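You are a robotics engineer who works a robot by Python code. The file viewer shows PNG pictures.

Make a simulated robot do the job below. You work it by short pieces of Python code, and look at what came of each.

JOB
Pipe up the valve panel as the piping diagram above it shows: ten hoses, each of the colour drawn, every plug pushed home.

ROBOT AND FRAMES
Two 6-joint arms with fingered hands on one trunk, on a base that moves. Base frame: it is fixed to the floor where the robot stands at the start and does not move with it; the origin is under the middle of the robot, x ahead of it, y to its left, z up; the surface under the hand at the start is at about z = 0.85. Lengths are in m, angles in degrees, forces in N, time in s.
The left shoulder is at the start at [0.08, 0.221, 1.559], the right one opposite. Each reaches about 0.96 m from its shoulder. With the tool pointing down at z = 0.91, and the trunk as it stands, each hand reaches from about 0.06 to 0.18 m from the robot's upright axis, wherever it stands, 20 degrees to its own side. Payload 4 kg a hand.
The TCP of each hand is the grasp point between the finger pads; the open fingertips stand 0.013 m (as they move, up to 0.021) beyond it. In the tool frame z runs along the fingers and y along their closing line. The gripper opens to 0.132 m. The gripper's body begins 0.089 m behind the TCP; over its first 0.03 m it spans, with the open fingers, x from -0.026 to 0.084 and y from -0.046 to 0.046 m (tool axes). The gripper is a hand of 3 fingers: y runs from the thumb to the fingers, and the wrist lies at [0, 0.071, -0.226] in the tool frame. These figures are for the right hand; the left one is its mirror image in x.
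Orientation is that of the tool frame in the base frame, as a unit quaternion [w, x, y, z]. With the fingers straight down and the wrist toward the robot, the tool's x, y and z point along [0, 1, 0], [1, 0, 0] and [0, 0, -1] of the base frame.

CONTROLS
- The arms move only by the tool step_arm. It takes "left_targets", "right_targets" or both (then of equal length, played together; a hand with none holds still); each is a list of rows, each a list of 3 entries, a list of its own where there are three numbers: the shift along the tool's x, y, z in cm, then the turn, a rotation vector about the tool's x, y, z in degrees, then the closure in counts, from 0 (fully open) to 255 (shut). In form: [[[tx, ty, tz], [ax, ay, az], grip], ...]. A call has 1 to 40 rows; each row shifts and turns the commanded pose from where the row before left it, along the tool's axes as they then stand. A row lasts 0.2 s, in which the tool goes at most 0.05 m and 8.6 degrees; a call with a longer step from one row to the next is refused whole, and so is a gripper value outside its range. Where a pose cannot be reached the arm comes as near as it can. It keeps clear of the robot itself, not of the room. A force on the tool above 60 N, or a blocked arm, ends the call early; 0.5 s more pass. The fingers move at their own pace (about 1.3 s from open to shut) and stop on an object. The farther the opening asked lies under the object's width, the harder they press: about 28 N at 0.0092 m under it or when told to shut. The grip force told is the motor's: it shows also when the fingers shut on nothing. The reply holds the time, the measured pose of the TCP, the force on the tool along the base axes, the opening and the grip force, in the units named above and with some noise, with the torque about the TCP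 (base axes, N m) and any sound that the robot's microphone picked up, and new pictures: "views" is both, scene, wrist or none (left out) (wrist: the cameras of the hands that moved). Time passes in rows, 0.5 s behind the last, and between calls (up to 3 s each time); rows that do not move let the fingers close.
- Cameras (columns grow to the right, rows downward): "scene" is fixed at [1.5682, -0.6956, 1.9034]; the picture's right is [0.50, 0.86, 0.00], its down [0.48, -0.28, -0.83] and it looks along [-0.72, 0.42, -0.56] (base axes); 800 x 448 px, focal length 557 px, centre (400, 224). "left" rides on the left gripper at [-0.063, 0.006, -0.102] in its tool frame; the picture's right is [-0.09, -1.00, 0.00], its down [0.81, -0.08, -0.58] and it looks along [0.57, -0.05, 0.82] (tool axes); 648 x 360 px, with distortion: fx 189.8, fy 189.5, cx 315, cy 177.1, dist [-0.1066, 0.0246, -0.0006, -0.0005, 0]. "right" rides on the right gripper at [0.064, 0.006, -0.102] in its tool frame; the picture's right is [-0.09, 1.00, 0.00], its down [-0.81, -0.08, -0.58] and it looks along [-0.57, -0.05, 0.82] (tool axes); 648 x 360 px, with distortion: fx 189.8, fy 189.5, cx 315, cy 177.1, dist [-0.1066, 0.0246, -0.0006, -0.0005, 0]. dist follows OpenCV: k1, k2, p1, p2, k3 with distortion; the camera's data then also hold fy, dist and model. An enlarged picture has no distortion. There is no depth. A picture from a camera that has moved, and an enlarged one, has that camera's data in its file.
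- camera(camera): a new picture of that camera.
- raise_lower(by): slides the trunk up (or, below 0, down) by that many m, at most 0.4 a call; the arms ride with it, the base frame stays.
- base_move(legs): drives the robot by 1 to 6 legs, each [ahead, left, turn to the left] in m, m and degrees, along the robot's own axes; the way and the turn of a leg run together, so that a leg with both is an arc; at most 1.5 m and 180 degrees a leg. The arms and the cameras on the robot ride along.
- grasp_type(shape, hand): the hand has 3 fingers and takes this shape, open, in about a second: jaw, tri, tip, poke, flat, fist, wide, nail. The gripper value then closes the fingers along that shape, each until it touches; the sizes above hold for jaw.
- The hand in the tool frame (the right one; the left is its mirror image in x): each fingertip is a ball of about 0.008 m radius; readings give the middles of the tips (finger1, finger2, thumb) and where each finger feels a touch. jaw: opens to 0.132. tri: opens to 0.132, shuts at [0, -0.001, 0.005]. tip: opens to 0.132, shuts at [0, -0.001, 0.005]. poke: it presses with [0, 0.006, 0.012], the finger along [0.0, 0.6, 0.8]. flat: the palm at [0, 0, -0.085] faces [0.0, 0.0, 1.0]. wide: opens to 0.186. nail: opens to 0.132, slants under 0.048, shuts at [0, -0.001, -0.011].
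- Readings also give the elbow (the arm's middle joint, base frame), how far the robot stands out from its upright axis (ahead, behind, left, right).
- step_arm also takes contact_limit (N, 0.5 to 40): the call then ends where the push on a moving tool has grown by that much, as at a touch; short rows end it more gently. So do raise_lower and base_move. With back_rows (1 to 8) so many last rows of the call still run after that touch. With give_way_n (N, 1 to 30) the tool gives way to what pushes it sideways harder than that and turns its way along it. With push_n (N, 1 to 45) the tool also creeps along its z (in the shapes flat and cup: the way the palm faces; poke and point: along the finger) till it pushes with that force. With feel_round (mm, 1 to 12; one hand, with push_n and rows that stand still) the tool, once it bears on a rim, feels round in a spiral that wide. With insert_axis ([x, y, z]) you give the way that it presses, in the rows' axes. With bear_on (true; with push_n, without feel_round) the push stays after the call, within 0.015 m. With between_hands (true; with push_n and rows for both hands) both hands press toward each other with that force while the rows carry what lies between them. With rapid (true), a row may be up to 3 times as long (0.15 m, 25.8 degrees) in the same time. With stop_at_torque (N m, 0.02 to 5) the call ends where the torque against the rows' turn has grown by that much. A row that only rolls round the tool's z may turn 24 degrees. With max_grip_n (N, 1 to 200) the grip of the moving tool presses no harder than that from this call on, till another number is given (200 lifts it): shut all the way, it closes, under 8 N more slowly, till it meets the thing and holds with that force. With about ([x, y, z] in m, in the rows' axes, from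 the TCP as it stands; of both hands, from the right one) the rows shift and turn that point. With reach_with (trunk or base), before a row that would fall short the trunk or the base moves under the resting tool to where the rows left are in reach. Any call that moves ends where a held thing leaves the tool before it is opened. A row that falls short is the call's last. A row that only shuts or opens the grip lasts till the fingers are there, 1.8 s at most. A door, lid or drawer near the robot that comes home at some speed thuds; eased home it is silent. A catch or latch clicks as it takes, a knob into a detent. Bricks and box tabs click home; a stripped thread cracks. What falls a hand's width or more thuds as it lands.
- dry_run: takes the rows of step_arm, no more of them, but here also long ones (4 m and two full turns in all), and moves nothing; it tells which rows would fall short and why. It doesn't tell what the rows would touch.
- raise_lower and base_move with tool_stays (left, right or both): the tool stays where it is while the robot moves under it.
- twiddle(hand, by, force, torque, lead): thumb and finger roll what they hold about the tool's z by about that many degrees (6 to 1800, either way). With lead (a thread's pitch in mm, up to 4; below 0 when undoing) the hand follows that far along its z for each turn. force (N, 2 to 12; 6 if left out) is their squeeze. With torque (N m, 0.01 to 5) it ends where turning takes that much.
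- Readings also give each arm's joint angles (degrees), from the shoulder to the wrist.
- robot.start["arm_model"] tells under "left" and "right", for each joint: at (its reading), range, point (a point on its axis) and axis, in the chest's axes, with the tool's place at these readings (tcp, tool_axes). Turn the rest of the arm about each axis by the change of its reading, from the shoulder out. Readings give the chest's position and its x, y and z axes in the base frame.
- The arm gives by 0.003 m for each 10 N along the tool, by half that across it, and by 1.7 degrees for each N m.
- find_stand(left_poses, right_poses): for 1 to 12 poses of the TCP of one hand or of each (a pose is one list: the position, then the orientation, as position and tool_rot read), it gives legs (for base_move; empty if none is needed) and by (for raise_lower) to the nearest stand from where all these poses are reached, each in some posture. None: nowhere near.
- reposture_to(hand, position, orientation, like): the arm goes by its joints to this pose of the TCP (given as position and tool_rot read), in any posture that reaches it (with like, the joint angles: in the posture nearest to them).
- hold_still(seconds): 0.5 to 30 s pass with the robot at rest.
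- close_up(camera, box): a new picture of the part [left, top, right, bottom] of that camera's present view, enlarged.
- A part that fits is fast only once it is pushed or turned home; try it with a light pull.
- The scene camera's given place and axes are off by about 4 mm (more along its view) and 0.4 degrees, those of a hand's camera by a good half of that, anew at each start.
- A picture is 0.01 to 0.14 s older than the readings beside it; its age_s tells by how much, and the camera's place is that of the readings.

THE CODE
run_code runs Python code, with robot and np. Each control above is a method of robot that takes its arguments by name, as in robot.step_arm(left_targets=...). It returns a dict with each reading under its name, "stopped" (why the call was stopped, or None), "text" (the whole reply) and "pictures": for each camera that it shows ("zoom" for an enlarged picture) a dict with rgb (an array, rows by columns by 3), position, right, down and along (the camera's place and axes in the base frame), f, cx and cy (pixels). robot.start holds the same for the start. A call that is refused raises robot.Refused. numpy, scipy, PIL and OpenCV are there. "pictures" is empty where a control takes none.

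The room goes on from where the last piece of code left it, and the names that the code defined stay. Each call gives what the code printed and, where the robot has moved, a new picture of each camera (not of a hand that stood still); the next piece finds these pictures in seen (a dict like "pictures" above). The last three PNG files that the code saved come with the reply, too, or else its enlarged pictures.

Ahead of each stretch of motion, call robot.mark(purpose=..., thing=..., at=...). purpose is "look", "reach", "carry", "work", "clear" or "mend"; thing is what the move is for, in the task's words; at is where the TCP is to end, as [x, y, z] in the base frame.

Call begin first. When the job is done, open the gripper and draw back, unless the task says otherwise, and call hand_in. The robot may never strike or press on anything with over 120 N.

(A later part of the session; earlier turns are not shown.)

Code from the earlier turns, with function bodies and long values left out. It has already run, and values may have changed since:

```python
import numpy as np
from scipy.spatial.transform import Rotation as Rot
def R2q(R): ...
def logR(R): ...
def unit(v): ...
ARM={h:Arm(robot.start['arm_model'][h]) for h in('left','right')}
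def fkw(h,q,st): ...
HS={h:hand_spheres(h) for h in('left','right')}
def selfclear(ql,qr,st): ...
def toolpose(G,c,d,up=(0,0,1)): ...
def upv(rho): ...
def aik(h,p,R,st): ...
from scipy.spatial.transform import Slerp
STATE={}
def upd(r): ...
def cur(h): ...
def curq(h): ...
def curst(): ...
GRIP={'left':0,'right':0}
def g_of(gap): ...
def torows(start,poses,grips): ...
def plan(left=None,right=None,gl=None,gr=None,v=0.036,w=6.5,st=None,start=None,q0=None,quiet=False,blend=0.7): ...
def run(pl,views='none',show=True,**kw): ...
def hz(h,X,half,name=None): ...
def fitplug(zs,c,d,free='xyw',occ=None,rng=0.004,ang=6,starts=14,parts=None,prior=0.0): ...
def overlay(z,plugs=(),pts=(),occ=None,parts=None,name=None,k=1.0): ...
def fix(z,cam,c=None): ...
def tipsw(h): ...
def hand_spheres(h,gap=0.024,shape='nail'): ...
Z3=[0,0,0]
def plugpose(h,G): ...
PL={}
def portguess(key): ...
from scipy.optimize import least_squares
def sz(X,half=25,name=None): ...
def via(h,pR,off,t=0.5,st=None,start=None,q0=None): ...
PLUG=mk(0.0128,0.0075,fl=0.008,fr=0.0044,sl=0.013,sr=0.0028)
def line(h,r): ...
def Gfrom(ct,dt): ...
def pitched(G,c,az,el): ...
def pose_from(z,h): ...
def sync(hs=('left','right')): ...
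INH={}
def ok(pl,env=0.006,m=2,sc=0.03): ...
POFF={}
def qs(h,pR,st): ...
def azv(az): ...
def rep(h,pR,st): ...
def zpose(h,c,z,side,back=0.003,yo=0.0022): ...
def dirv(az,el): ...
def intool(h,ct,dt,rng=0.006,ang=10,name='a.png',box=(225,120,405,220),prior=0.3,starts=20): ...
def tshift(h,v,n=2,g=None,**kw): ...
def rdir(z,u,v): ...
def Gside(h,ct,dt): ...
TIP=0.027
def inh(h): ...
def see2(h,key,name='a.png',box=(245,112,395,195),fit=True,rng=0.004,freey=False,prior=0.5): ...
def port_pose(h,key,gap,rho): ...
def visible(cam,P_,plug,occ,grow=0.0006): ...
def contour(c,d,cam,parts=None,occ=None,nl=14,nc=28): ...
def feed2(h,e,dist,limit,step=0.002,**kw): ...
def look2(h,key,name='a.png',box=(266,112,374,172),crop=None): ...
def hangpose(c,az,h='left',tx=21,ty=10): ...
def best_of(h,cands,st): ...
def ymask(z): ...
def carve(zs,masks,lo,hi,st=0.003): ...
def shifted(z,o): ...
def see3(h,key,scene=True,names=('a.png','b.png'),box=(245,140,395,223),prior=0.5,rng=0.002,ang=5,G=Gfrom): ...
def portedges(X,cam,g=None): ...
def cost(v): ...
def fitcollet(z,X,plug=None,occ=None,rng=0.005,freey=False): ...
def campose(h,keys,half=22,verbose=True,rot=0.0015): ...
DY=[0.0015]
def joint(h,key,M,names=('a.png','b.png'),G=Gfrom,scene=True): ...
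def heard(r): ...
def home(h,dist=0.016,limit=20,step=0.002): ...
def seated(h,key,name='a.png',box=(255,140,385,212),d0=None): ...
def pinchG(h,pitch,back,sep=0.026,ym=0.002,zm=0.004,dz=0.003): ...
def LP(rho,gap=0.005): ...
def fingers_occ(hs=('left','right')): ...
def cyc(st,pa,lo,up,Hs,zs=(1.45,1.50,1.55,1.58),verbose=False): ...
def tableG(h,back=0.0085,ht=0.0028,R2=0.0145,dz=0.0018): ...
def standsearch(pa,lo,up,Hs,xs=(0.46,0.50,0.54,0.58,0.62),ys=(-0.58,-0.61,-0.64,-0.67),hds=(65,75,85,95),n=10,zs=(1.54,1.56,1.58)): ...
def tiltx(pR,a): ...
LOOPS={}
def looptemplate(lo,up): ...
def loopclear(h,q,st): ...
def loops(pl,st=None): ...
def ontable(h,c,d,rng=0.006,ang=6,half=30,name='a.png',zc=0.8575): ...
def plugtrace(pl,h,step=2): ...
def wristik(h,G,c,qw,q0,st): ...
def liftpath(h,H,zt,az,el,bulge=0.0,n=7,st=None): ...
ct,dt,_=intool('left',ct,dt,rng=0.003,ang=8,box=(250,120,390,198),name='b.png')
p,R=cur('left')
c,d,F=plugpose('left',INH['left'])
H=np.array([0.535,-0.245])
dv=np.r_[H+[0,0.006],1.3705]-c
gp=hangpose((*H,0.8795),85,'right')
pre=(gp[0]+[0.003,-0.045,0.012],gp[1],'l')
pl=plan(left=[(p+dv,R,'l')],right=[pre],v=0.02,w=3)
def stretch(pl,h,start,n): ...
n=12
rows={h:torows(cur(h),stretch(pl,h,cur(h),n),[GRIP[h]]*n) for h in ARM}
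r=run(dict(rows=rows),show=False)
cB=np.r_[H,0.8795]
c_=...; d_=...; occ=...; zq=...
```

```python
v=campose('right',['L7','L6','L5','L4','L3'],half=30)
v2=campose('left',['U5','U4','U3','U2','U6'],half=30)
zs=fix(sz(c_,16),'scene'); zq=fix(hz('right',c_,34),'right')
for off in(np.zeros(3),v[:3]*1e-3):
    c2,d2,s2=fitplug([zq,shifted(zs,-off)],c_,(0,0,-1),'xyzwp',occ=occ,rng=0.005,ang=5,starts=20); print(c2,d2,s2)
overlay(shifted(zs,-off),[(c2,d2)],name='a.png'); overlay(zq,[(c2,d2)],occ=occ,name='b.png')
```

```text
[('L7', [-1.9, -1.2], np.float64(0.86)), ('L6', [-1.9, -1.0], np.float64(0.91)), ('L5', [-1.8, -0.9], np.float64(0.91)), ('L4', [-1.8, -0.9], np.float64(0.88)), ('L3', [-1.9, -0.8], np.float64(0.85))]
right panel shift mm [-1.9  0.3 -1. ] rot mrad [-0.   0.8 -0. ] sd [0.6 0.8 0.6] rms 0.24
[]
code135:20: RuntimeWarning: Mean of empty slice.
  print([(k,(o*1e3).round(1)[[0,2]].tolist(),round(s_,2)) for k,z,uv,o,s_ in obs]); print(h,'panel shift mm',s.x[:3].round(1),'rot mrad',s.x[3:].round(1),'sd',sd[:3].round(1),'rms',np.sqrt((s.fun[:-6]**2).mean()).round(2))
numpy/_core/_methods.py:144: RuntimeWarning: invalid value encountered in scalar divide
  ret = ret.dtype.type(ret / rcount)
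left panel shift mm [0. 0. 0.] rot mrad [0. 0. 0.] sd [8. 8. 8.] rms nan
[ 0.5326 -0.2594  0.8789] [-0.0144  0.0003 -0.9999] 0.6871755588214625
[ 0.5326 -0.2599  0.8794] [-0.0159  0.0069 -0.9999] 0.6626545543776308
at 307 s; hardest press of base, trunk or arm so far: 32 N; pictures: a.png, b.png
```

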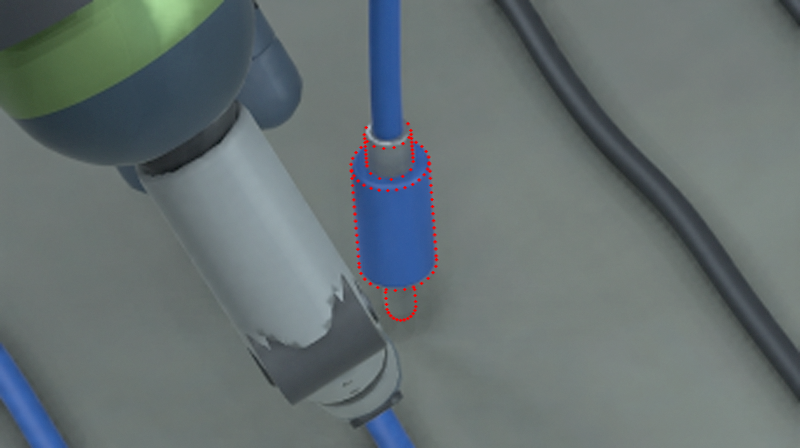

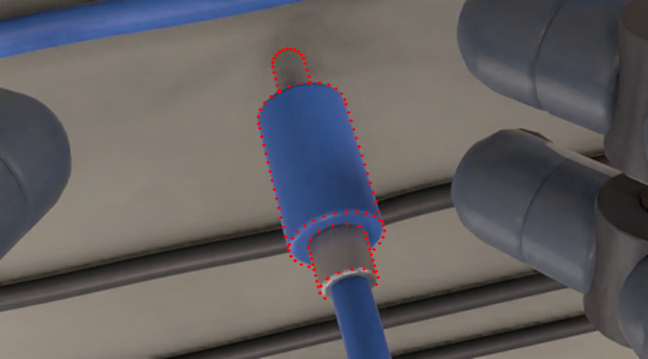

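```python
def hangpose(c,az,h='left',tx=23,ty=12,ct=(0.0052,0.002,0.008)):
    sg=1 if h=='right' else -1; dt=unit([sg*np.tan(np.radians(tx)),-np.tan(np.radians(ty)),1])
    return toolpose(Gside(h,(sg*ct[0],ct[1],ct[2]),dt),c,(0,0,-1),-azv(az))
cB=np.array([0.5326,-0.2598,0.8792]); gp=hangpose(cB,85,'right'); sync(('right',))
pl=plan(right=[(gp[0],gp[1],'l')],gr=g_of(0.03),v=0.014,w=3); ok(pl)
r=run(pl,show=False); line('right',r); p,R=cur('right')
ctR,dtR,_=intool('right',R.T@(cB-p),R.T@np.array([0,0,-1.]),rng=0.004,ang=5,box=(240,115,400,204))
```

```text
right 5 rows {'margin': (22.7, 0, 'J4'), 'env': (0.032, 4, 14, 'table'), 'trunk': 0.053, 'jump': 2} end [-41.   3.  78. -35. -87. -36.]
arm-arm (0.11, 4)
right t 308.1 F [0.3, -0.3, 0.4] M [0.05, 0.0, -0.01] gap 0.0295 grip 0.0 tips [[0.012, 0.0229, 0.0044], [-0.0121, 0.0221, 0.0047], [-0.0001, -0.0236, 0.0036]] touch None  []
right in tool [ 4.5 -1.   9.6] dir [ 0.373 -0.188  0.908] score 0.71
at 308 s; hardest press of base, trunk or arm so far: 32 N; pictures: scene, right, a.png
```

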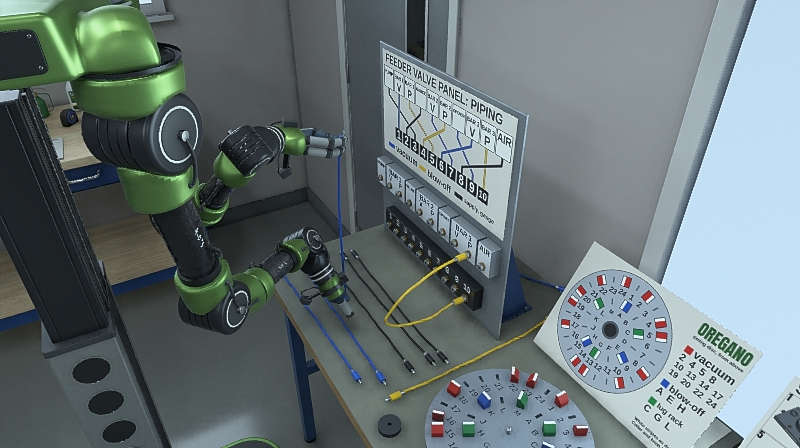

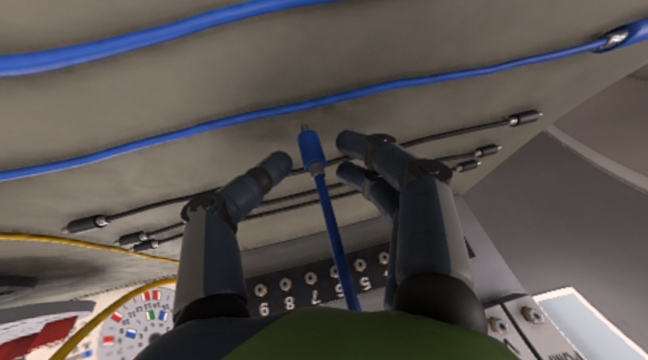

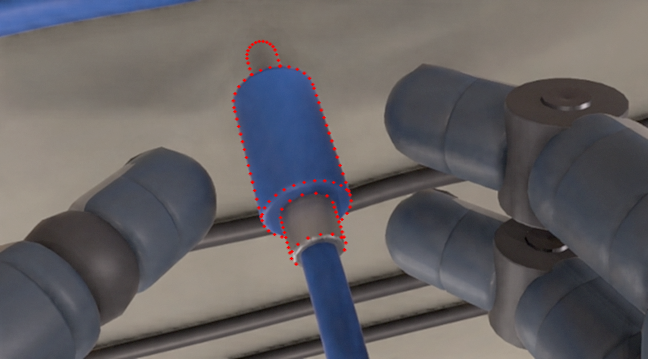

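```python
GRIP['right']=255
r=upd(robot.step_arm(right_targets=[[[-0.07,-0.1,0],Z3,g_of(0.02)],[Z3,Z3,255]],max_grip_n=15)); line('right',r); print(STATE['left_grasp_force'])
ctR,dtR,_=intool('right',(0.005,0.002,0.009),(0.35,-0.28,0.89),rng=0.003,ang=8,box=(245,115,385,193))
INH['right']=Gside('right',ctR,dtR); HS['right']=hand_spheres('right',0.008,'jaw')
for zt in(1.50,1.47):
  s=(*curst()[:3],zt)
  for rho in(60,80,100): print(zt,rho,rep('right',port_pose('right','L8',-0.014,rho),s),loopclear('right',aik('right',*port_pose('right','L8',-0.014,rho),s)[0],s) if aik('right',*port_pose('right','L8',-0.014,rho),s) else '')
```

```text
right t 309.9 F [0.1, 0.5, -0.5] M [0.0, 0.01, 0.02] gap 0.0084 grip 15.1 tips [[0.0118, 0.0134, 0.0041], [-0.0121, 0.0051, 0.0035], [0.0007, -0.0125, 0.0028]] touch [[0.0099, 0.0069, 0.0033], None, [0.0018, -0.0056, 0.004]]  []
9.1
right in tool [4.6 2.8 7.6] dir [ 0.254 -0.273  0.928] score 0.65
1.5 60 [-21, 13, 52, -78, -18, 120] m50/J2 env 0.018 L8 tr 0.13 (0.015, 'L9', 0, 3)
1.5 80 [-22, 16, 44, -92, -27, 118] m41/J2 env 0.007 table tr 0.15 (0.017, 'L9', 0, 3)
1.5 100 [-22, 20, 32, -105, -38, 115] m30/J2 env -0.001 table tr 0.17 (0.017, 'L9', 23, 15)
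1.47 60 [-21, 10, 62, -60, -20, 101] m59/J2 env 0.018 L8 tr 0.11 (0.015, 'L9', 0, 3)
1.47 80 [-22, 12, 55, -78, -28, 101] m53/J2 env 0.007 table tr 0.12 (0.017, 'L9', 0, 3)
1.47 100 [-22, 14, 48, -92, -36, 99] m46/J2 env -0.001 table tr 0.14 (0.017, 'L9', 23, 15)
at 310 s; hardest press of base, trunk or arm so far: 32 N; pictures: scene, right, a.png
```

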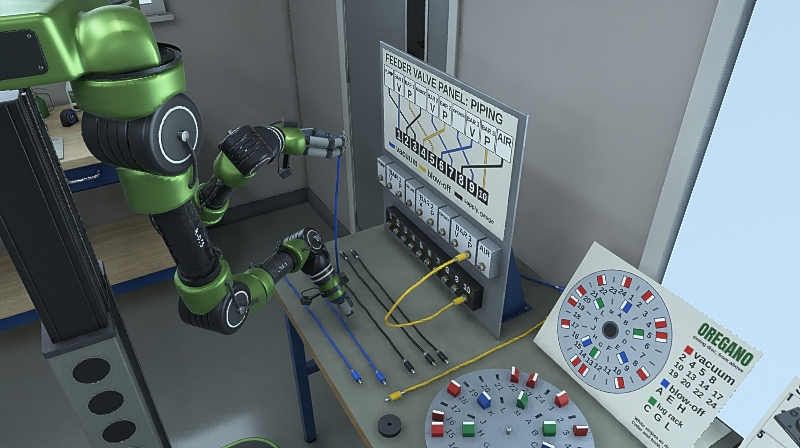

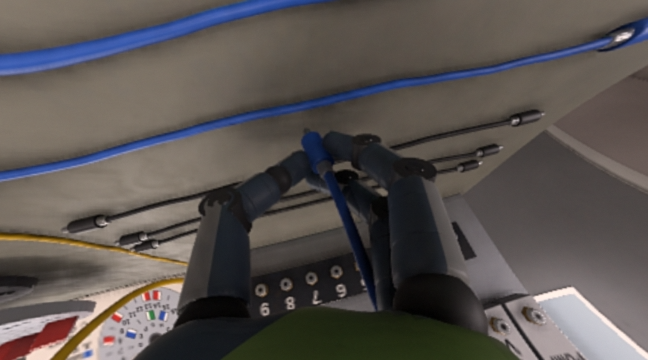

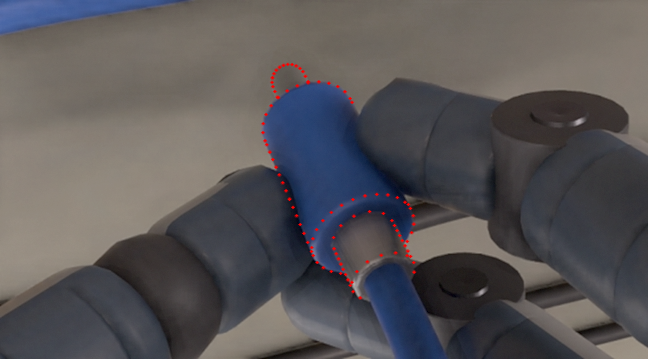

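```python
DY[0]=0.0005; POFF.clear(); POFF['L8']=np.array([-0.002,0.0005,-0.001])
def span(pl):
    out=[]
    for i in range(pl['n']):
        f=[]
        for h in ARM:
            p_,R_=pl['poses'][h][i] if h in pl['poses'] else cur(h); F=R_@INH[h][0].T; f.append(p_-F@INH[h][1]-0.021*F[:,0])
        out.append(int(np.linalg.norm(f[0]-f[1])*1e3))
    print('span',out)
sync(); ZT=1.485; dz=ZT-curst()[3]; s2=(*curst()[:3],ZT)
tR=port_pose('right','L8',0.025,70); tL=pitched(INH['left'],(0.645,-0.15,1.285),80,60)
print(rep('right',tR,s2),rep('left',tL,s2))
pl=plan(right=[via('right',(tR[0]-[0,0,dz],tR[1]),(-0.02,-0.01,0.02),0.5),(tR[0]-[0,0,dz],tR[1],'j')],left=[(tL[0]-[0,0,dz],tL[1],'j')],v=0.04,w=8); loops(pl); span(pl); plugtrace(pl,'right',3)
```

```text
[-24, 6, 62, -73, -26, 107] m60/J2 env 0.012 table tr 0.09 [-52, 27, 112, -73, -106, -69] m8/J4 env 0.195 panel tr 0.14
left 19 rows {'margin': (8.5, 0, 'J4'), 'env': (0.195, 18, 0, 'panel'), 'trunk': 0.05, 'jump': 1} end [ -52.   27.  112.  -73. -106.  -69.]
right 19 rows {'margin': (28.5, 0, 'J4'), 'env': (0.039, 0, 7, 'table'), 'trunk': 0.062, 'jump': 10} end [-24.   6.  62. -73. -26. 107.]
arm-arm (0.109, 9)
left loops (0.304, 'L9', 7, 36) row 16 [357, 353, 348, 342, 337, 333, 328, 324, 321, 317, 314, 312, 309, 308, 306, 305, 304, 304, 305]
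right loops (0.027, 'L9', 4, 32) row 18 [122, 116, 110, 104, 100, 97, 95, 94, 93, 92, 87, 80, 75, 66, 55, 44, 34, 29, 27]
span [444, 436, 427, 416, 405, 393, 380, 367, 355, 343, 335, 329, 325, 324, 324, 328, 334, 341, 344]
[ 0.534 -0.253  0.884] d [ 0.08  0.15 -0.98]
[ 0.54  -0.191  0.912] d [ 0.02  0.42 -0.91]
[ 0.552 -0.138  0.955] d [-0.03  0.67 -0.74]
[ 0.57  -0.103  1.002] d [-0.05  0.86 -0.51]
[ 0.603 -0.076  1.029] d [-0.05  0.96 -0.26]
[ 0.64  -0.062  1.035] d [-0.03  1.   -0.07]
[ 0.663 -0.057  1.023] d [-0.  1. -0.]
at 310 s; hardest press of base, trunk or arm so far: 32 N; pictures: none, as the robot has not moved
```

```python
ok(pl); robot.mark(purpose='carry',thing='blue hose plug to port 9',at=port_pose('right','L8',-0.014,70)[0].tolist())
r=run(pl,show=False); line('right',r)
r=upd(robot.raise_lower(by=dz)); line('right',r); line('left',r)
def see2(h,key,name='a.png',box=(245,108,395,191),fit=True,rng=0.004,prior=1.0,G=Gside,ang=4,prng=0.0015):
    zraw=robot.close_up(camera=h,box=list(box))['pictures']['zoom']; p,R=pose_from(zraw,h); STATE[h+'_position']=p.tolist(); STATE[h+'_tool_rot']=R2q(R).tolist()
    z=fix(zraw,h); occ=fingers_occ((h,)); c,d,F=plugpose(h,INH[h]); s_=0
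    if fit:
        c,d,s_=fitplug([z],c,d,'xyzwp',occ=occ,rng=prng,ang=ang,prior=prior); INH[h]=G(h,R.T@(c-p),R.T@d)
    X0=portguess(key)+POFF.get(key,np.array([0,DY[0],0])); o,s2,pts=fitcollet(z,X0,(c,d),occ,rng=rng); POFF[key]=X0+o-portguess(key)
    e=X0+o-c-TIP*d
    print(h,'in tool',(R.T@(c-p)*1e3).round(1),(R.T@d).round(3),round(s_,2),'| port off',(POFF[key]*1e3).round(1),round(s2,2),'| hole-tip mm',(e*1e3).round(1),'dir err deg',np.degrees(d[[0,2]]).round(1))
    if name: overlay(z,[(c,d)],[pts],occ=occ,name=name)
    return e,d
e,d=see2('right','L8',box=(240,95,400,184+8))
```

```text
right t 315.3 F [-0.1, -0.2, -1.5] M [-0.04, 0.03, 0.02] gap 0.0077 grip 14.9 tips [[0.0119, 0.0142, 0.0057], [-0.0121, -0.0002, 0.0028], [-0.0011, -0.0085, 0.0015]] touch [[0.0094, 0.0087, 0.0042], None, [0.0005, -0.0023, 0.0029]]  []
right t 316.9 F [0.4, -0.8, 0.1] M [-0.02, -0.01, -0.01] gap 0.0077 grip 15.1 tips [[0.0119, 0.0142, 0.0057], [-0.0121, -0.0002, 0.0028], [-0.0011, -0.0085, 0.0015]] touch [[0.0083, 0.0095, 0.0041], None, [0.0008, -0.0028, 0.0028]]  []
left t 316.9 F [-0.1, 0.6, -0.3] M [0.02, 0.03, 0.01] gap 0.0105 grip 9.0 tips [[-0.0125, 0.0124, 0.0054], [0.0131, 0.0124, 0.0051], [0.0002, -0.0139, 0.0044]] touch [[-0.0118, 0.0072, 0.0054], [0.0115, 0.0072, 0.0053], [0.0004, -0.0072, 0.0056]]  []
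right in tool [4.5 3.2 7.9] [ 0.231 -0.277  0.933] 0.69 | port off [ 1.3  0.5 -0.5] 0.75 | hole-tip mm [ 2.1 23.7  2.6] dir err deg [ 1.3 -0.7]
at 317 s; hardest press of base, trunk or arm so far: 32 N; pictures: scene, right, left, a.png
```

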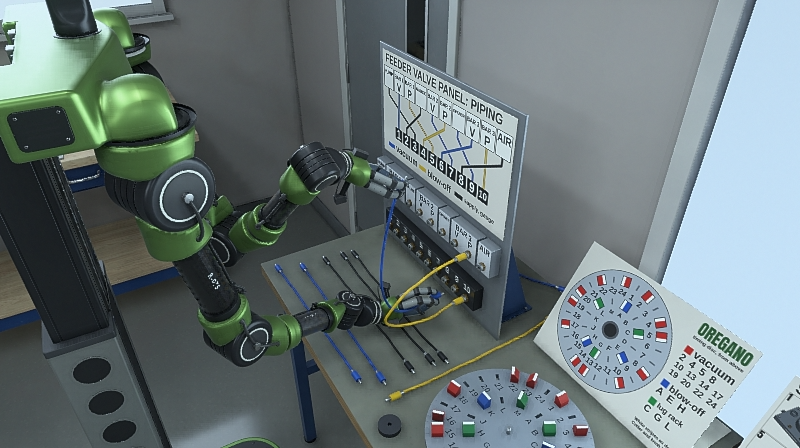

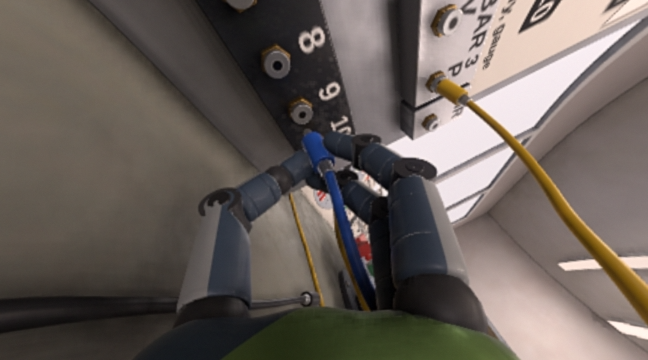

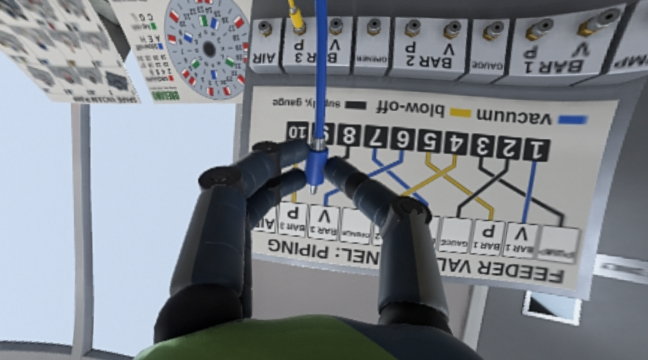

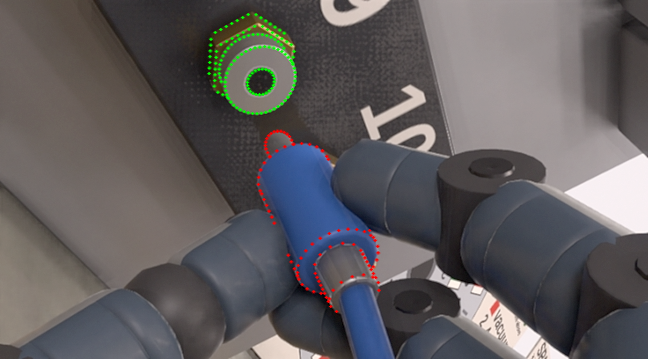

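```python
v=campose('right',['L8','L7','U7','U9'],half=30)
zs=fix(sz(portguess('L8')+[0,-0.025,0],16),'scene'); c,d,F=plugpose('right',INH['right'])
os_,s3,pts2=fitcollet(zs,portguess('L8'),None,None,rng=0.002); print(os_,s3)
zs2=shifted(zs,os_-v[:3]*1e-3); overlay(zs2,[(c,d)],[pts2+v[:3]*1e-3-os_,tipsw('right')],name='b.png')
```

```text
[('L8', [1.0, -0.5], np.float64(0.79)), ('L7', [0.6, -0.6], np.float64(0.8)), ('U7', [0.5, -0.2], np.float64(0.6)), ('U9', [0.7, -0.1], np.float64(0.68))]
right panel shift mm [ 0.5 -0.5 -0.5] rot mrad [-0.4 -0.7  0.2] sd [0.3 0.4 0.3] rms 0.31
[0.0001 0.     0.    ] 0.7277523530158506
at 317 s; hardest press of base, trunk or arm so far: 32 N; pictures: b.png
```

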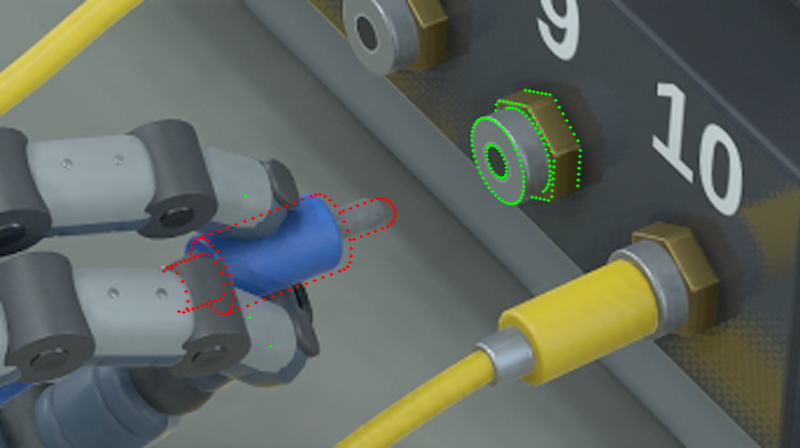

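```python
PLUG[0][2]=0.0073
def feed3(h,e,extra=0.0105,limit=4.0,d=None):
    """sideways correction in the first rows, then straight in; stops at the first resistance"""
    p,R=cur(h); rows=[]; lead=max(e[1]-0.006,0.0); n1=max(1,int(np.ceil(np.linalg.norm([e[0],lead,e[2]])/0.005)))
    rows+=[[(R.T@np.array([e[0],lead,e[2]])/n1*100).round(4).tolist(),Z3,GRIP[h]]]*n1
    rest=e[1]-lead+extra; n=int(np.ceil(rest/0.0022)); rows+=[[(R.T@np.array([0,rest/n,0])*100).round(4).tolist(),Z3,GRIP[h]]]*n
    r=upd(robot.step_arm(**{h+'_targets':rows},contact_limit=limit)); line(h,r); sync((h,)); mv=cur(h)[0]-p
    print('moved',(mv*1e3).round(1),'stem in about',round((mv[1]-e[1])*1e3,1),'rows',len(rows)); return r,mv[1]-e[1]
robot.mark(purpose='work',thing='blue hose plug into port 9',at=port_pose('right','L8',-0.014,70)[0].tolist())
r,dep=feed3('right',np.array([0.00235,0.024,0.0027]))
g_,d,c=seated('right','L8',box=(245,108,395,191))
zz=sz(portguess('L8')+[0,-0.015,0],14,'b.png')
```

```text
right t 319.9 F [-0.1, 3.2, 0.7] M [-0.06, 0.0, -0.02] gap 0.008 grip 15.3 tips [[0.0119, 0.0142, 0.0057], [-0.0121, -0.0002, 0.0028], [0.0008, -0.0079, 0.0015]] touch [[0.0096, 0.0095, 0.005], None, [0.001, -0.003, 0.0018]] stopped in row 12 (right hand): the force on the tool changed by as mu []
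moved [ 3.  31.3  2.5] stem in about 7.3 rows 12
port [ 1.1  0.  -0.1] 0.82 | gap mm 6.8 tilt deg x,z [-0.   0.1] mouth [-0.   0.1] score 0.8 in tool [4.9 3.5 7.5]
at 320 s; hardest press of base, trunk or arm so far: 32 N; pictures: scene, right, a.png, b.png
```

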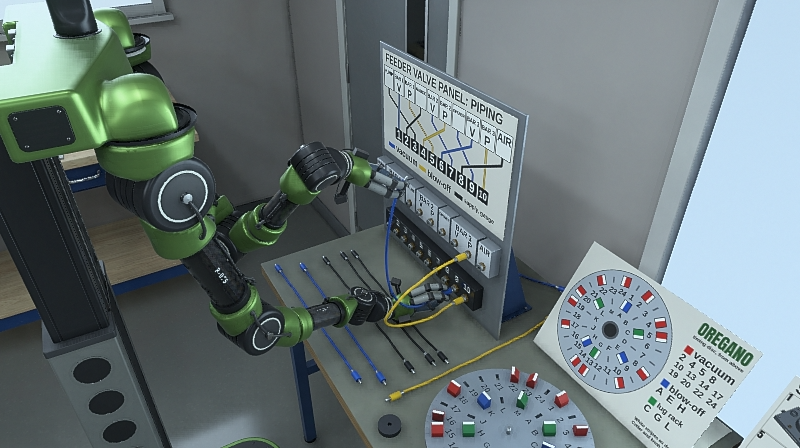

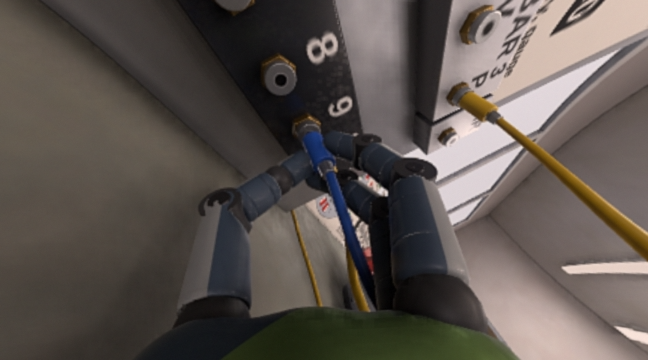

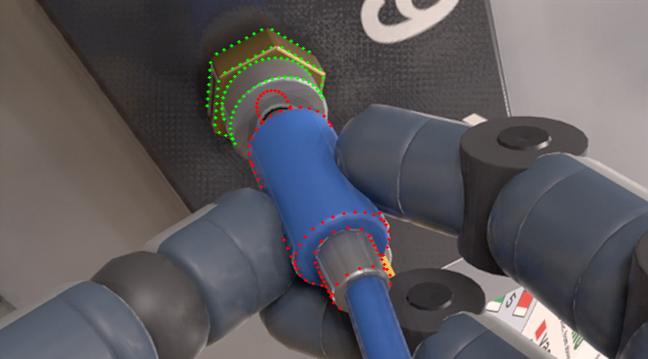

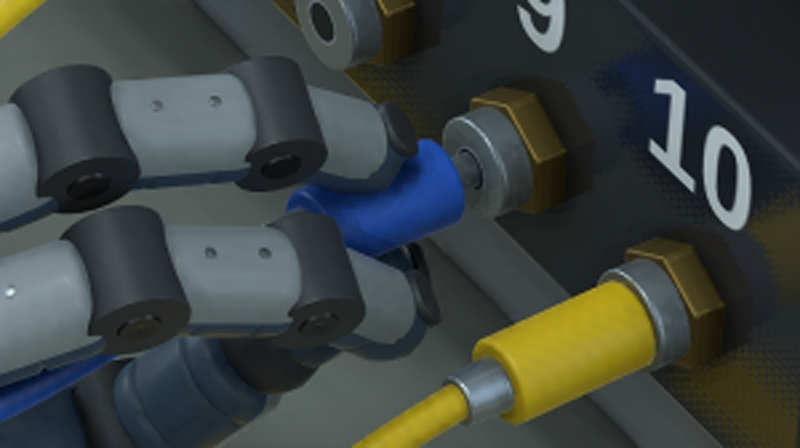

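```python
def home(h,dist=0.018,limit=25,step=0.002,comp=(0,-0.0022,0),grip=200):
    p,R=cur(h); n=int(np.ceil(dist/step)); GRIP[h]=255; cv=np.array(comp)*100/2; v=R.T@np.array([0,dist/n,0])*100
    rows=[[(cv+v*0.5).round(4).tolist(),Z3,255]]*2+[[v.round(4).tolist(),Z3,255]]*(n-1)
    r=upd(robot.step_arm(**{h+'_targets':rows},contact_limit=limit,max_grip_n=grip)); line(h,r); sync((h,)); print('moved',((cur(h)[0]-p)*1e3).round(1),heard(r)); return r
r=home('right')
g_,d,c=seated('right','L8',box=(245,108,395,191))
zz=sz(portguess('L8')+[0,-0.015,0],14,'b.png')
```

```text
right t 322.4 F [0.8, -11.8, 2.1] M [0.15, 0.02, 0.03] gap 0.0088 grip 27.4 tips [[0.0113, 0.0164, 0.0052], [-0.0111, -0.0024, 0.0013], [-0.0003, -0.0056, -0.0005]] touch [[0.0102, 0.0119, 0.0043], None, [0.0001, -0.0014, -0.0004]]  ['heard: snap']
moved [-1.1 10.6 -0.9] ['heard: snap']
port [0.8 0.  1.4] 0.83 | gap mm 0.4 tilt deg x,z [2.6 0.4] mouth [-0.1 -0. ] score 0.78 in tool [4.5 6.6 4. ]
at 322 s; hardest press of base, trunk or arm so far: 32 N; pictures: scene, right, a.png, b.png
```

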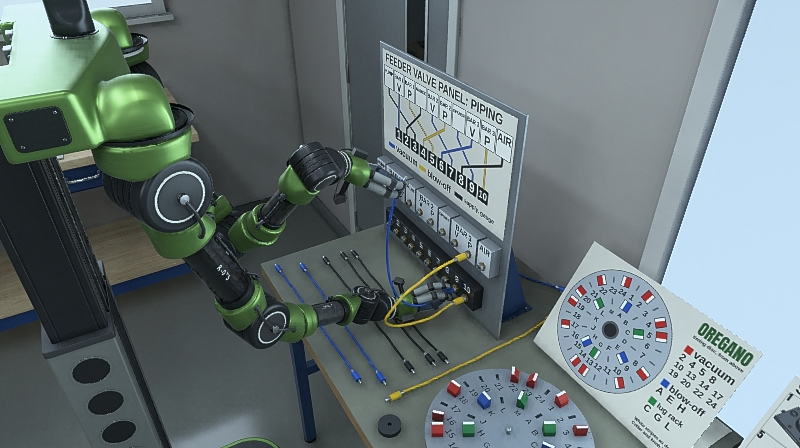

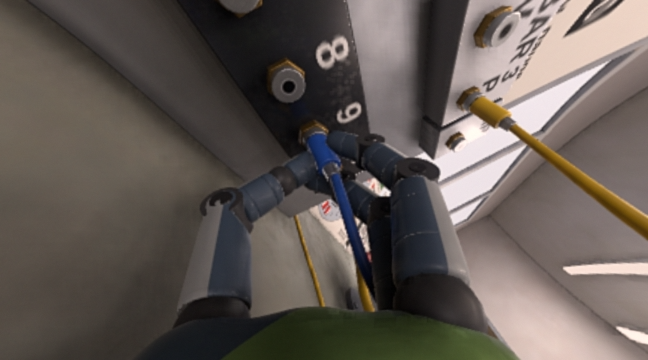

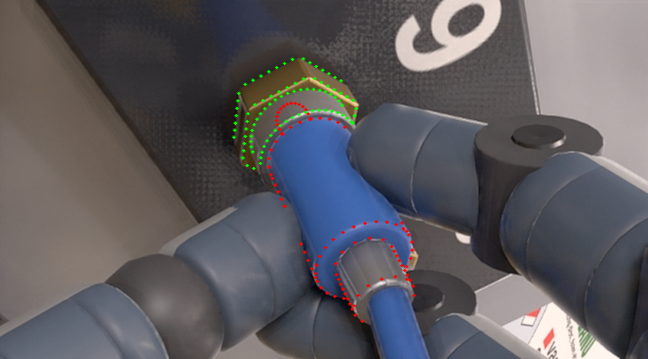

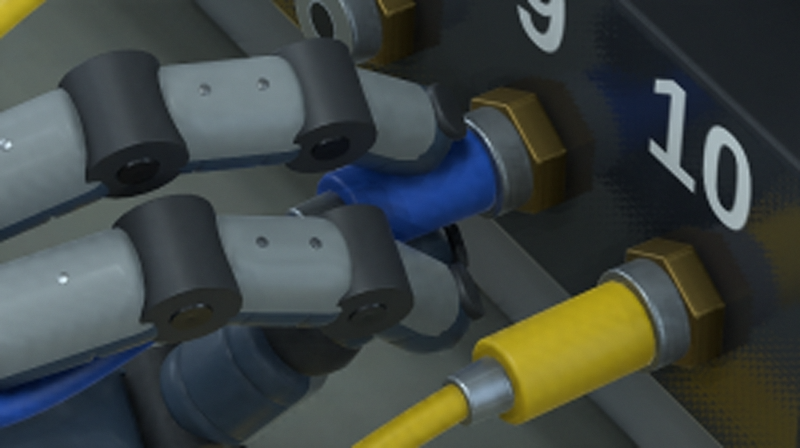

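```python
GS=Gfrom(np.array([0.0003,-0.0006,0.0075]),np.array([1.,0,0]))
GFL=pinchG('left',25,0.0215,sep=0.023,ym=0.003,zm=0.0035)
st=curst(); HS['left']=hand_spheres('left',0.011,'jaw')
for rho in(0,15,30,45):
    print(rho,rep('left',toolpose(INH['left'],portguess('U6')-[0,0.020,0],(0,1,0),upv(rho)),st),'|',rep('left',toolpose(GFL,portguess('U6')-[0,0.013,0],(0,1,0),upv(rho)),st))
for zt in(1.485,1.51,1.53,1.55):
    s=(*st[:3],zt); print(zt,'pick k3',rep('left',toolpose(GS,PL['k3a'][0],(-1,0,0)),s))
    print('    hang',rep('left',pitched(GS,(0.47,-0.11,1.37),90,75),s),'|',rep('right',hangpose((0.47,-0.13,0.879),80,'right'),s))
    print('    low',rep('right',port_pose('right','L7',-0.014,70),s),'| up',rep('left',toolpose(GS,portguess('U9')-[0,0.020,0],(0,1,0),upv(25)),s))
```

```text
0 none | [-34, 34, 75, -51, -91, -93] m23/J4 env 0.027 U6 tr 0.21
15 [-24, 56, 42, -23, -109, -71] m6/J4 env 0.013 U6 tr 0.32 | [-29, 30, 83, -38, -88, -90] m26/J4 env 0.026 U5 tr 0.21
30 [-19, 50, 54, -10, -107, -73] m7/J4 env 0.011 U5 tr 0.31 | [-24, 26, 89, -24, -84, -86] m30/J4 env 0.024 U5 tr 0.20
45 [-14, 45, 59, 5, -103, -74] m12/J4 env 0.006 U5 tr 0.30 | [-19, 22, 91, -10, -77, -83] m37/J4 env 0.023 U5 tr 0.18
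1.485 pick k3 [3, 40, 34, -1, -114, -1] m1/J4 env -0.005 U1 tr 0.30
    hang [-36, 22, 129, -74, -94, -71] m18/J2 env 0.156 panel tr 0.15 | [-38, 26, 61, -35, -93, -38] m21/J4 env 0.035 table tr 0.17
    low [-27, 16, 48, -83, -26, 118] m45/J2 env 0.011 table tr 0.14 | up none
1.51 pick k3 none
    hang [-36, 18, 128, -74, -93, -67] m18/J2 env 0.156 panel tr 0.14 | [-38, 27, 55, -35, -89, -35] m25/J4 env 0.035 table tr 0.17
    low [-27, 20, 36, -98, -26, 135] m33/J2 env 0.011 table tr 0.16 | up none
1.53 pick k3 none
    hang [-36, 16, 127, -74, -92, -64] m19/J2 env 0.156 panel tr 0.12 | [-38, 28, 49, -35, -86, -33] m29/J4 env 0.035 table tr 0.18
    low none | up none
1.55 pick k3 none
    hang [-36, 13, 126, -74, -91, -60] m20/J2 env 0.156 panel tr 0.11 | [-38, 30, 42, -35, -82, -30] m33/J4 env 0.035 table tr 0.18
    low none | up none
at 322 s; hardest press of base, trunk or arm so far: 32 N; pictures: none, as the robot has not moved
```

```python
HS['right']=hand_spheres('right',0.045,'jaw'); sync(); p,R=cur('right')
robot.mark(purpose='clear',thing='blue hose plug in port 9',at=(p+[-0.09,-0.2,0.03]).tolist())
rows=[[(R.T@np.array([0,-0.55,0])).tolist(),Z3,g_of(0.012)],[(R.T@np.array([0,-0.3,0.2])).tolist(),Z3,g_of(0.045)],[Z3,Z3,g_of(0.045)]]
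r=upd(robot.step_arm(right_targets=rows)); GRIP['right']=g_of(0.045); line('right',r); sync(('right',)); p,R=cur('right')
wr=zpose('right',(0.52,-0.235,0.945),dirv(75,-32),(-1,-0.55,-0.3)); print(rep('right',wr,curst()))
pl=plan(right=[(p+[-0.045,-0.025,0.008],R,'l'),(p+[-0.09,-0.07,0.015],R,'l'),(wr[0],wr[1],'l')],v=0.035,w=7); loops(pl)
print([np.round(q).astype(int).tolist() for q in pl['QQ']['right'][::3]])
```

```text
right t 323.5 F [0.7, 0.5, 0.9] M [0.01, 0.01, -0.01] gap 0.0488 grip 0.0 tips [[0.0126, 0.0303, 0.0055], [-0.0125, 0.036, 0.0046], [0.0, -0.0319, 0.0043]] touch None  []
[-53, 4, 92, -33, -108, 33] m7/J4 env 0.070 table tr 0.05
right 16 rows {'margin': (7.1, 15, 'J4'), 'env': (0.011, 0, 17, 'table'), 'trunk': 0.05, 'jump': 12} end [ -53.    4.   92.  -33. -108.   33.]
arm-arm (-0.005, 15)
right loops (0.026, 'L9', 0, 4) row 0 [26, 47, 75, 100, 116, 120, 125, 131, 138, 144, 147, 151, 154, 159, 164, 166]
[[-23, 12, 54, -76, -24, 110], [-36, 8, 62, -70, -37, 108], [-41, 2, 78, -48, -52, 78], [-46, 0, 88, -38, -73, 56], [-50, 1, 93, -34, -95, 41], [-53, 4, 92, -33, -108, 33]]
at 324 s; hardest press of base, trunk or arm so far: 32 N; pictures: scene, right
```

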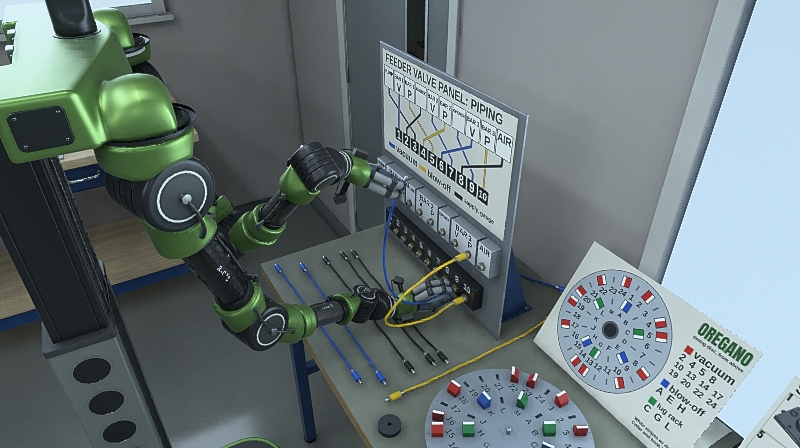

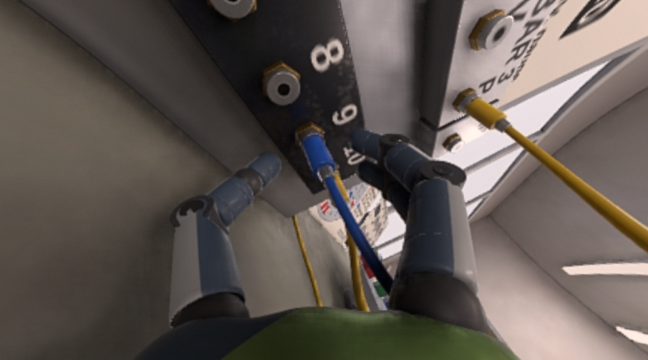

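```python
wr=zpose('right',(0.66,-0.30,0.935),dirv(80,-35),(-1,-0.6,-0.4)); print(rep('right',wr,curst()))
Rm=lambda t:Slerp([0,1],Rot.from_matrix([R,wr[1]]))(t).as_matrix()
WR_=[(p+[-0.04,-0.025,0.006],R,'l'),(p+[-0.07,-0.08,0.012],Rm(0.1),'l'),(np.array([0.60,-0.25,0.94]),Rm(0.6),'l'),(wr[0],wr[1],'l')]
pl=plan(right=WR_,v=0.04,w=7); loops(pl)
print([np.round(q).astype(int).tolist() for q in pl['QQ']['right'][::3]])
POFF['U6']=np.array([0,0.0,0]); tL=port_pose('left','U6',0.022,35)
pl2=plan(left=[(tL[0],tL[1],'j')],q0={'right':pl['q']['right']},v=0.035); loops(pl2); plugtrace(pl2,'left')
```

```text
[-43, -20, 115, -33, -100, 18] m14/J4 env 0.063 table tr 0.08
right 15 rows {'margin': (14.6, 14, 'J4'), 'env': (0.011, 0, 17, 'table'), 'trunk': 0.05, 'jump': 11} end [ -43.  -20.  115.  -33. -100.   18.]
arm-arm (0.017, 14)
right loops (0.027, 'L9', 0, 4) row 0 [27, 49, 76, 91, 91, 88, 89, 88, 91, 91, 86, 83, 81, 82, 83]
[[-23, 12, 54, -76, -24, 110], [-35, 2, 73, -56, -40, 88], [-41, -9, 93, -40, -59, 61], [-46, -16, 105, -34, -80, 44], [-44, -19, 113, -32, -95, 24]]
left 13 rows {'margin': (3.8, 12, 'J4'), 'env': (0.035, 12, 2, 'U6'), 'trunk': 0.137, 'jump': 7} end [ -18.   42.   67.   -5. -111.  -73.]
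arm-arm (0.017, 0)
left loops (0.071, 'L9', 0, 40) row 8 [210, 187, 157, 130, 107, 90, 78, 72, 71, 75, 83, 89, 91]
[ 0.646 -0.145  1.276] d [0.09 0.51 0.86]
[ 0.651 -0.112  1.227] d [0.1  0.65 0.75]
[ 0.647 -0.084  1.174] d [0.1  0.79 0.6 ]
[ 0.636 -0.067  1.13 ] d [0.07 0.9  0.44]
[ 0.621 -0.058  1.098] d [0.04 0.96 0.26]
[ 0.604 -0.055  1.079] d [0.01 1.   0.08]
[ 0.595 -0.054  1.074] d [-0.  1. -0.]
at 324 s; hardest press of base, trunk or arm so far: 32 N; pictures: none, as the robot has not moved
```

```python
def combine(parts,st=None,quiet=False):
    """parts: {hand:(plan,delay)}"""
    st=st or curst(); n=max(pl['n']+dl for pl,dl in parts.values()); rows={};QQ={};poses={}
    for h,(pl,dl) in parts.items():
        k=n-dl-pl['n']; rows[h]=[[Z3,Z3,GRIP[h]]]*dl+pl['rows'][h]+[[Z3,Z3,pl['rows'][h][-1][2]]]*k
        QQ[h]=[curq(h)]*dl+pl['QQ'][h]+[pl['QQ'][h][-1]]*k; poses[h]=[cur(h)]*dl+pl['poses'][h]+[pl['poses'][h][-1]]*k
    c=[selfclear(QQ['left'][i],QQ['right'][i],st) for i in range(n)]; sc=(round(float(min(c)),3),int(np.argmin(c)))
    if not quiet: print(n,'rows, arm-arm',sc)
    return dict(rows=rows,QQ=QQ,poses=poses,n=n,sc=sc,rep={h:parts[h][0]['rep'][h] for h in parts},q={h:QQ[h][-1] for h in parts},end={h:poses[h][-1] for h in parts})
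tL=port_pose('left','U6',0.02,40); pl2=plan(left=[(tL[0],tL[1],'j')],q0={'right':pl['q']['right']},v=0.035)
pc=combine({'right':(pl,0),'left':(pl2,8)}); span(pc) if False else None; ok(pc)
robot.mark(purpose='carry',thing='blue hose plug to OPENER',at=port_pose('left','U6',-0.007,40)[0].tolist())
r=run(pc); LOOPS['L8']=looptemplate('L8','U6')
Gf=lambda h,c,d:Gfrom(c,d)
e,d=see2('left','U6',box=(240,135,390,218),G=Gf,rng=0.005)
zz=sz(portguess('U6')+[0,-0.02,0],16,'b.png')
```

```text
left 14 rows {'margin': (5.8, 13, 'J4'), 'env': (0.034, 13, 2, 'U6'), 'trunk': 0.136, 'jump': 6} end [ -16.   41.   68.    0. -109.  -73.]
arm-arm (0.017, 0)
22 rows, arm-arm (0.026, 11)
Traceback (most recent call last):
  File "code176", line 11, in <module>
    pc=combine({'right':(pl,0),'left':(pl2,8)}); span(pc) if False else None; ok(pc)
                                                                              ~~^^^^
  File "code65", line 6, in ok
    assert pl['sc'][0]>sc,pl['sc']
           ^^^^^^^^^^^^^^
AssertionError: (0.026, 11)
at 324 s; hardest press of base, trunk or arm so far: 32 N; pictures: none, as the robot has not moved
```

```python
wr=zpose('right',(0.665,-0.295,0.93),dirv(82,-25),(-1,-0.5,-0.3))
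WR_=[(p+[-0.04,-0.025,0.006],R,'l'),(p+[-0.07,-0.08,0.012],Rm(0.1),'l'),(np.array([0.605,-0.25,0.935]),Rm(0.6),'l'),(wr[0],wr[1],'l')]
pl=plan(right=WR_,v=0.04,w=7); pc=combine({'right':(pl,0),'left':(pl2,7)}); ok(pc)
robot.mark(purpose='carry',thing='blue hose plug to OPENER',at=port_pose('left','U6',-0.007,40)[0].tolist())
r=run(pc); LOOPS['L8']=looptemplate('L8','U6')
Gf=lambda h,c,d:Gfrom(c,d)
e,d=see2('left','U6',box=(240,135,390,218),G=Gf,rng=0.005)
zz=sz(portguess('U6')+[0,-0.02,0],16,'b.png')
```

```text
right 13 rows {'margin': (28.8, 12, 'J4'), 'env': (0.011, 0, 17, 'table'), 'trunk': 0.051, 'jump': 10} end [-43. -24. 113. -34. -86.  32.]
arm-arm (0.046, 12)
21 rows, arm-arm (0.05, 9)
right [0.6662, -0.3026, 0.9324] F [-0.6, 0.4, -0.2] M [0.07, -0.03, 0.01] gap 0.0455 grip 0.0 q [-44.1, -24.6, 0.0, 113.7, -34.1, -86.9, 32.3]
left [0.5912, -0.0519, 1.0813] F [-0.9, 0.0, -0.1] M [0.01, -0.02, 0.0] gap 0.0111 grip 9.0 q [-16.3, 40.0, 0.0, 69.6, 0.2, -110.2, -72.8]
t 328.3 stopped None st [ 0.531 -0.715 88.373  1.485] ['left_touch: [[-0.0123, 0.0071, 0.0055], [0.0114, 0.007, 0.0051], [0.0, -0.0071, 0.0065]]', 'hardest press of base, trunk or arm so far: 32 N', 'stops so far: 1, the hardest at 63 N']
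left in tool [ 0.4 -0.4  8.5] [ 1.    -0.001  0.015] 0.64 | port off [-0.9  0.  -0.2] 0.41 | hole-tip mm [-2.5 19.3 -0. ] dir err deg [ 1.4 -1.4]
at 328 s; hardest press of base, trunk or arm so far: 32 N; pictures: scene, right, left, a.png, b.png
```

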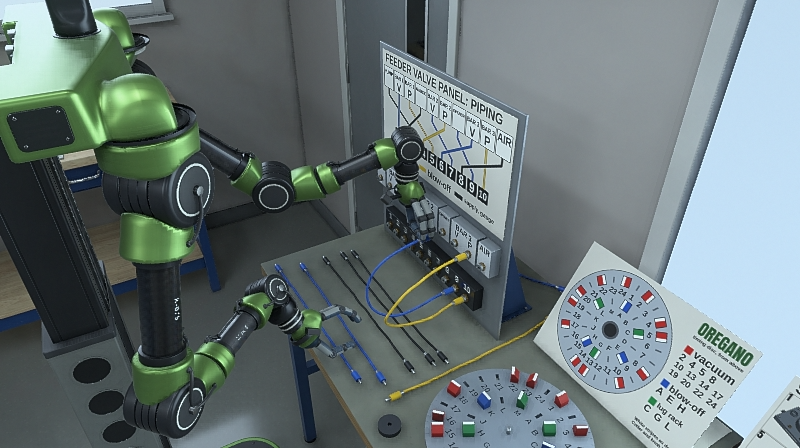

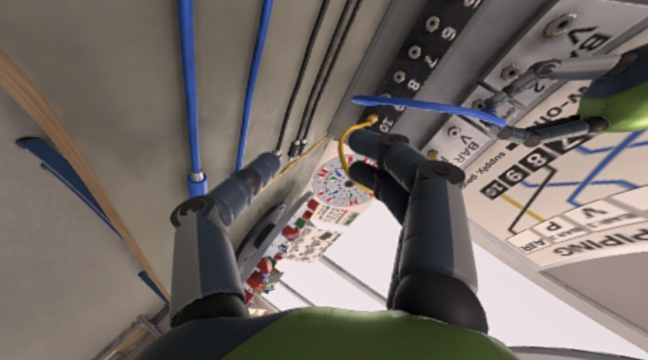

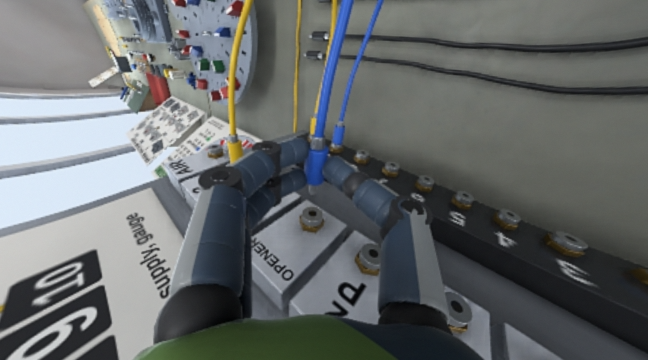

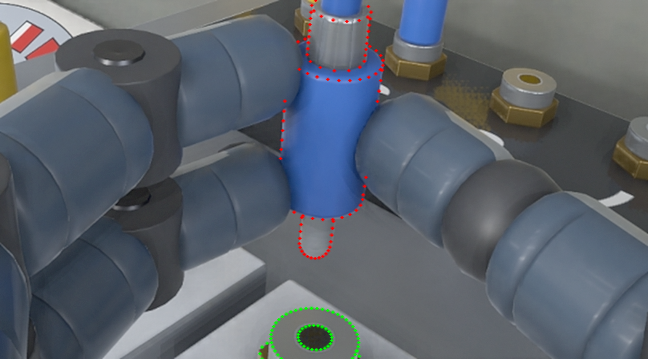

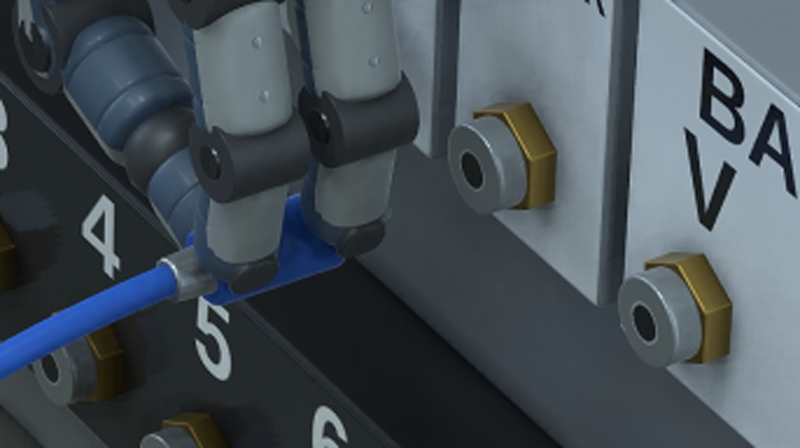

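```python
def measure(h,key,nb,box,G=Gside,scene=True,names=('a.png','b.png'),half=30,prior=1.0,hb=16):
    v=campose(h,[key]+nb,half=half); X=portguess(key)
    zraw=robot.close_up(camera=h,box=list(box))['pictures']['zoom']; p,R=pose_from(zraw,h); STATE[h+'_position']=p.tolist(); STATE[h+'_tool_rot']=R2q(R).tolist()
    z=fix(zraw,h); occ=fingers_occ((h,)); c,d,F=plugpose(h,INH[h]); sh=v[:3]*1e-3+np.cross(v[3:]*1e-3,X-z['position'])
    o,s2,pts=fitcollet(z,X+sh,(c,d),occ,rng=0.002); POFF[key]=sh+o
    c,d,s_=fitplug([z],c,d,'xyzwp',occ=occ,rng=0.0015,ang=3,prior=prior); e=X+POFF[key]-c-TIP*d
    print('hand : in tool',(R.T@(c-p)*1e3).round(1),(R.T@d).round(3),round(s_,2),'port',(POFF[key]*1e3).round(1),round(s2,2),'hole-tip',(e*1e3).round(1),'dir',np.degrees(d[[0,2]]).round(1))
    if scene:
        zs=fix(sz(X+[0,-0.025,0],hb),'scene'); os_,s3,pts2=fitcollet(zs,X,None,None,rng=0.001); os_=os_ if s3>0.6 else np.array([0.0002,0,0]); zs2=shifted(zs,os_-POFF[key])
        c2,d2,s2_=fitplug([z,zs2],c,d,'xyzwp',occ=occ,rng=0.002,ang=2,prior=prior*0.5,starts=20); e2=X+POFF[key]-c2-TIP*d2
        print('joint: in tool',(R.T@(c2-p)*1e3).round(1),(R.T@d2).round(3),round(s2_,2),'scene port',round(s3,2),'hole-tip',(e2*1e3).round(1),'dir',np.degrees(d2[[0,2]]).round(1))
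        overlay(zs2,[(c2,d2)],[pts2+POFF[key]-os_],occ=occ,name=names[1])
    INH[h]=G(h,R.T@(c-p),R.T@d); overlay(z,[(c,d)],[pts],occ=occ,name=names[0])
    return (e,e2) if scene else (e,e)
e,e2=measure('left','U6',['U5','L6','L5','L4'],(232,135,412,235),G=Gf)
```

```text
[('U6', [-0.9, -0.2], np.float64(0.81)), ('U5', [-0.5, -0.3], np.float64(0.64)), ('L6', [-0.5, -0.1], np.float64(0.67)), ('L5', [-0.4, -0.3], np.float64(0.67)), ('L4', [-0.4, -0.4], np.float64(0.66))]
left panel shift mm [-0.5  0.3 -0.5] rot mrad [-0.5 -0.5  0.2] sd [0.3 0.5 0.4] rms 0.26
hand : in tool [ 0.5 -0.4  8.7] [ 1.    -0.     0.012] 0.61 port [-0.7  0.3 -0.3] 0.79 hole-tip [-2.4 19.4  0. ] dir [ 1.3 -1.3]
joint: in tool [ 0.7 -0.4  9. ] [ 1.    -0.     0.004] 0.62 scene port 0.74 hole-tip [-2.5 19.2  0.1] dir [ 1.  -0.9]
at 328 s; hardest press of base, trunk or arm so far: 32 N; pictures: b.png, a.png
```

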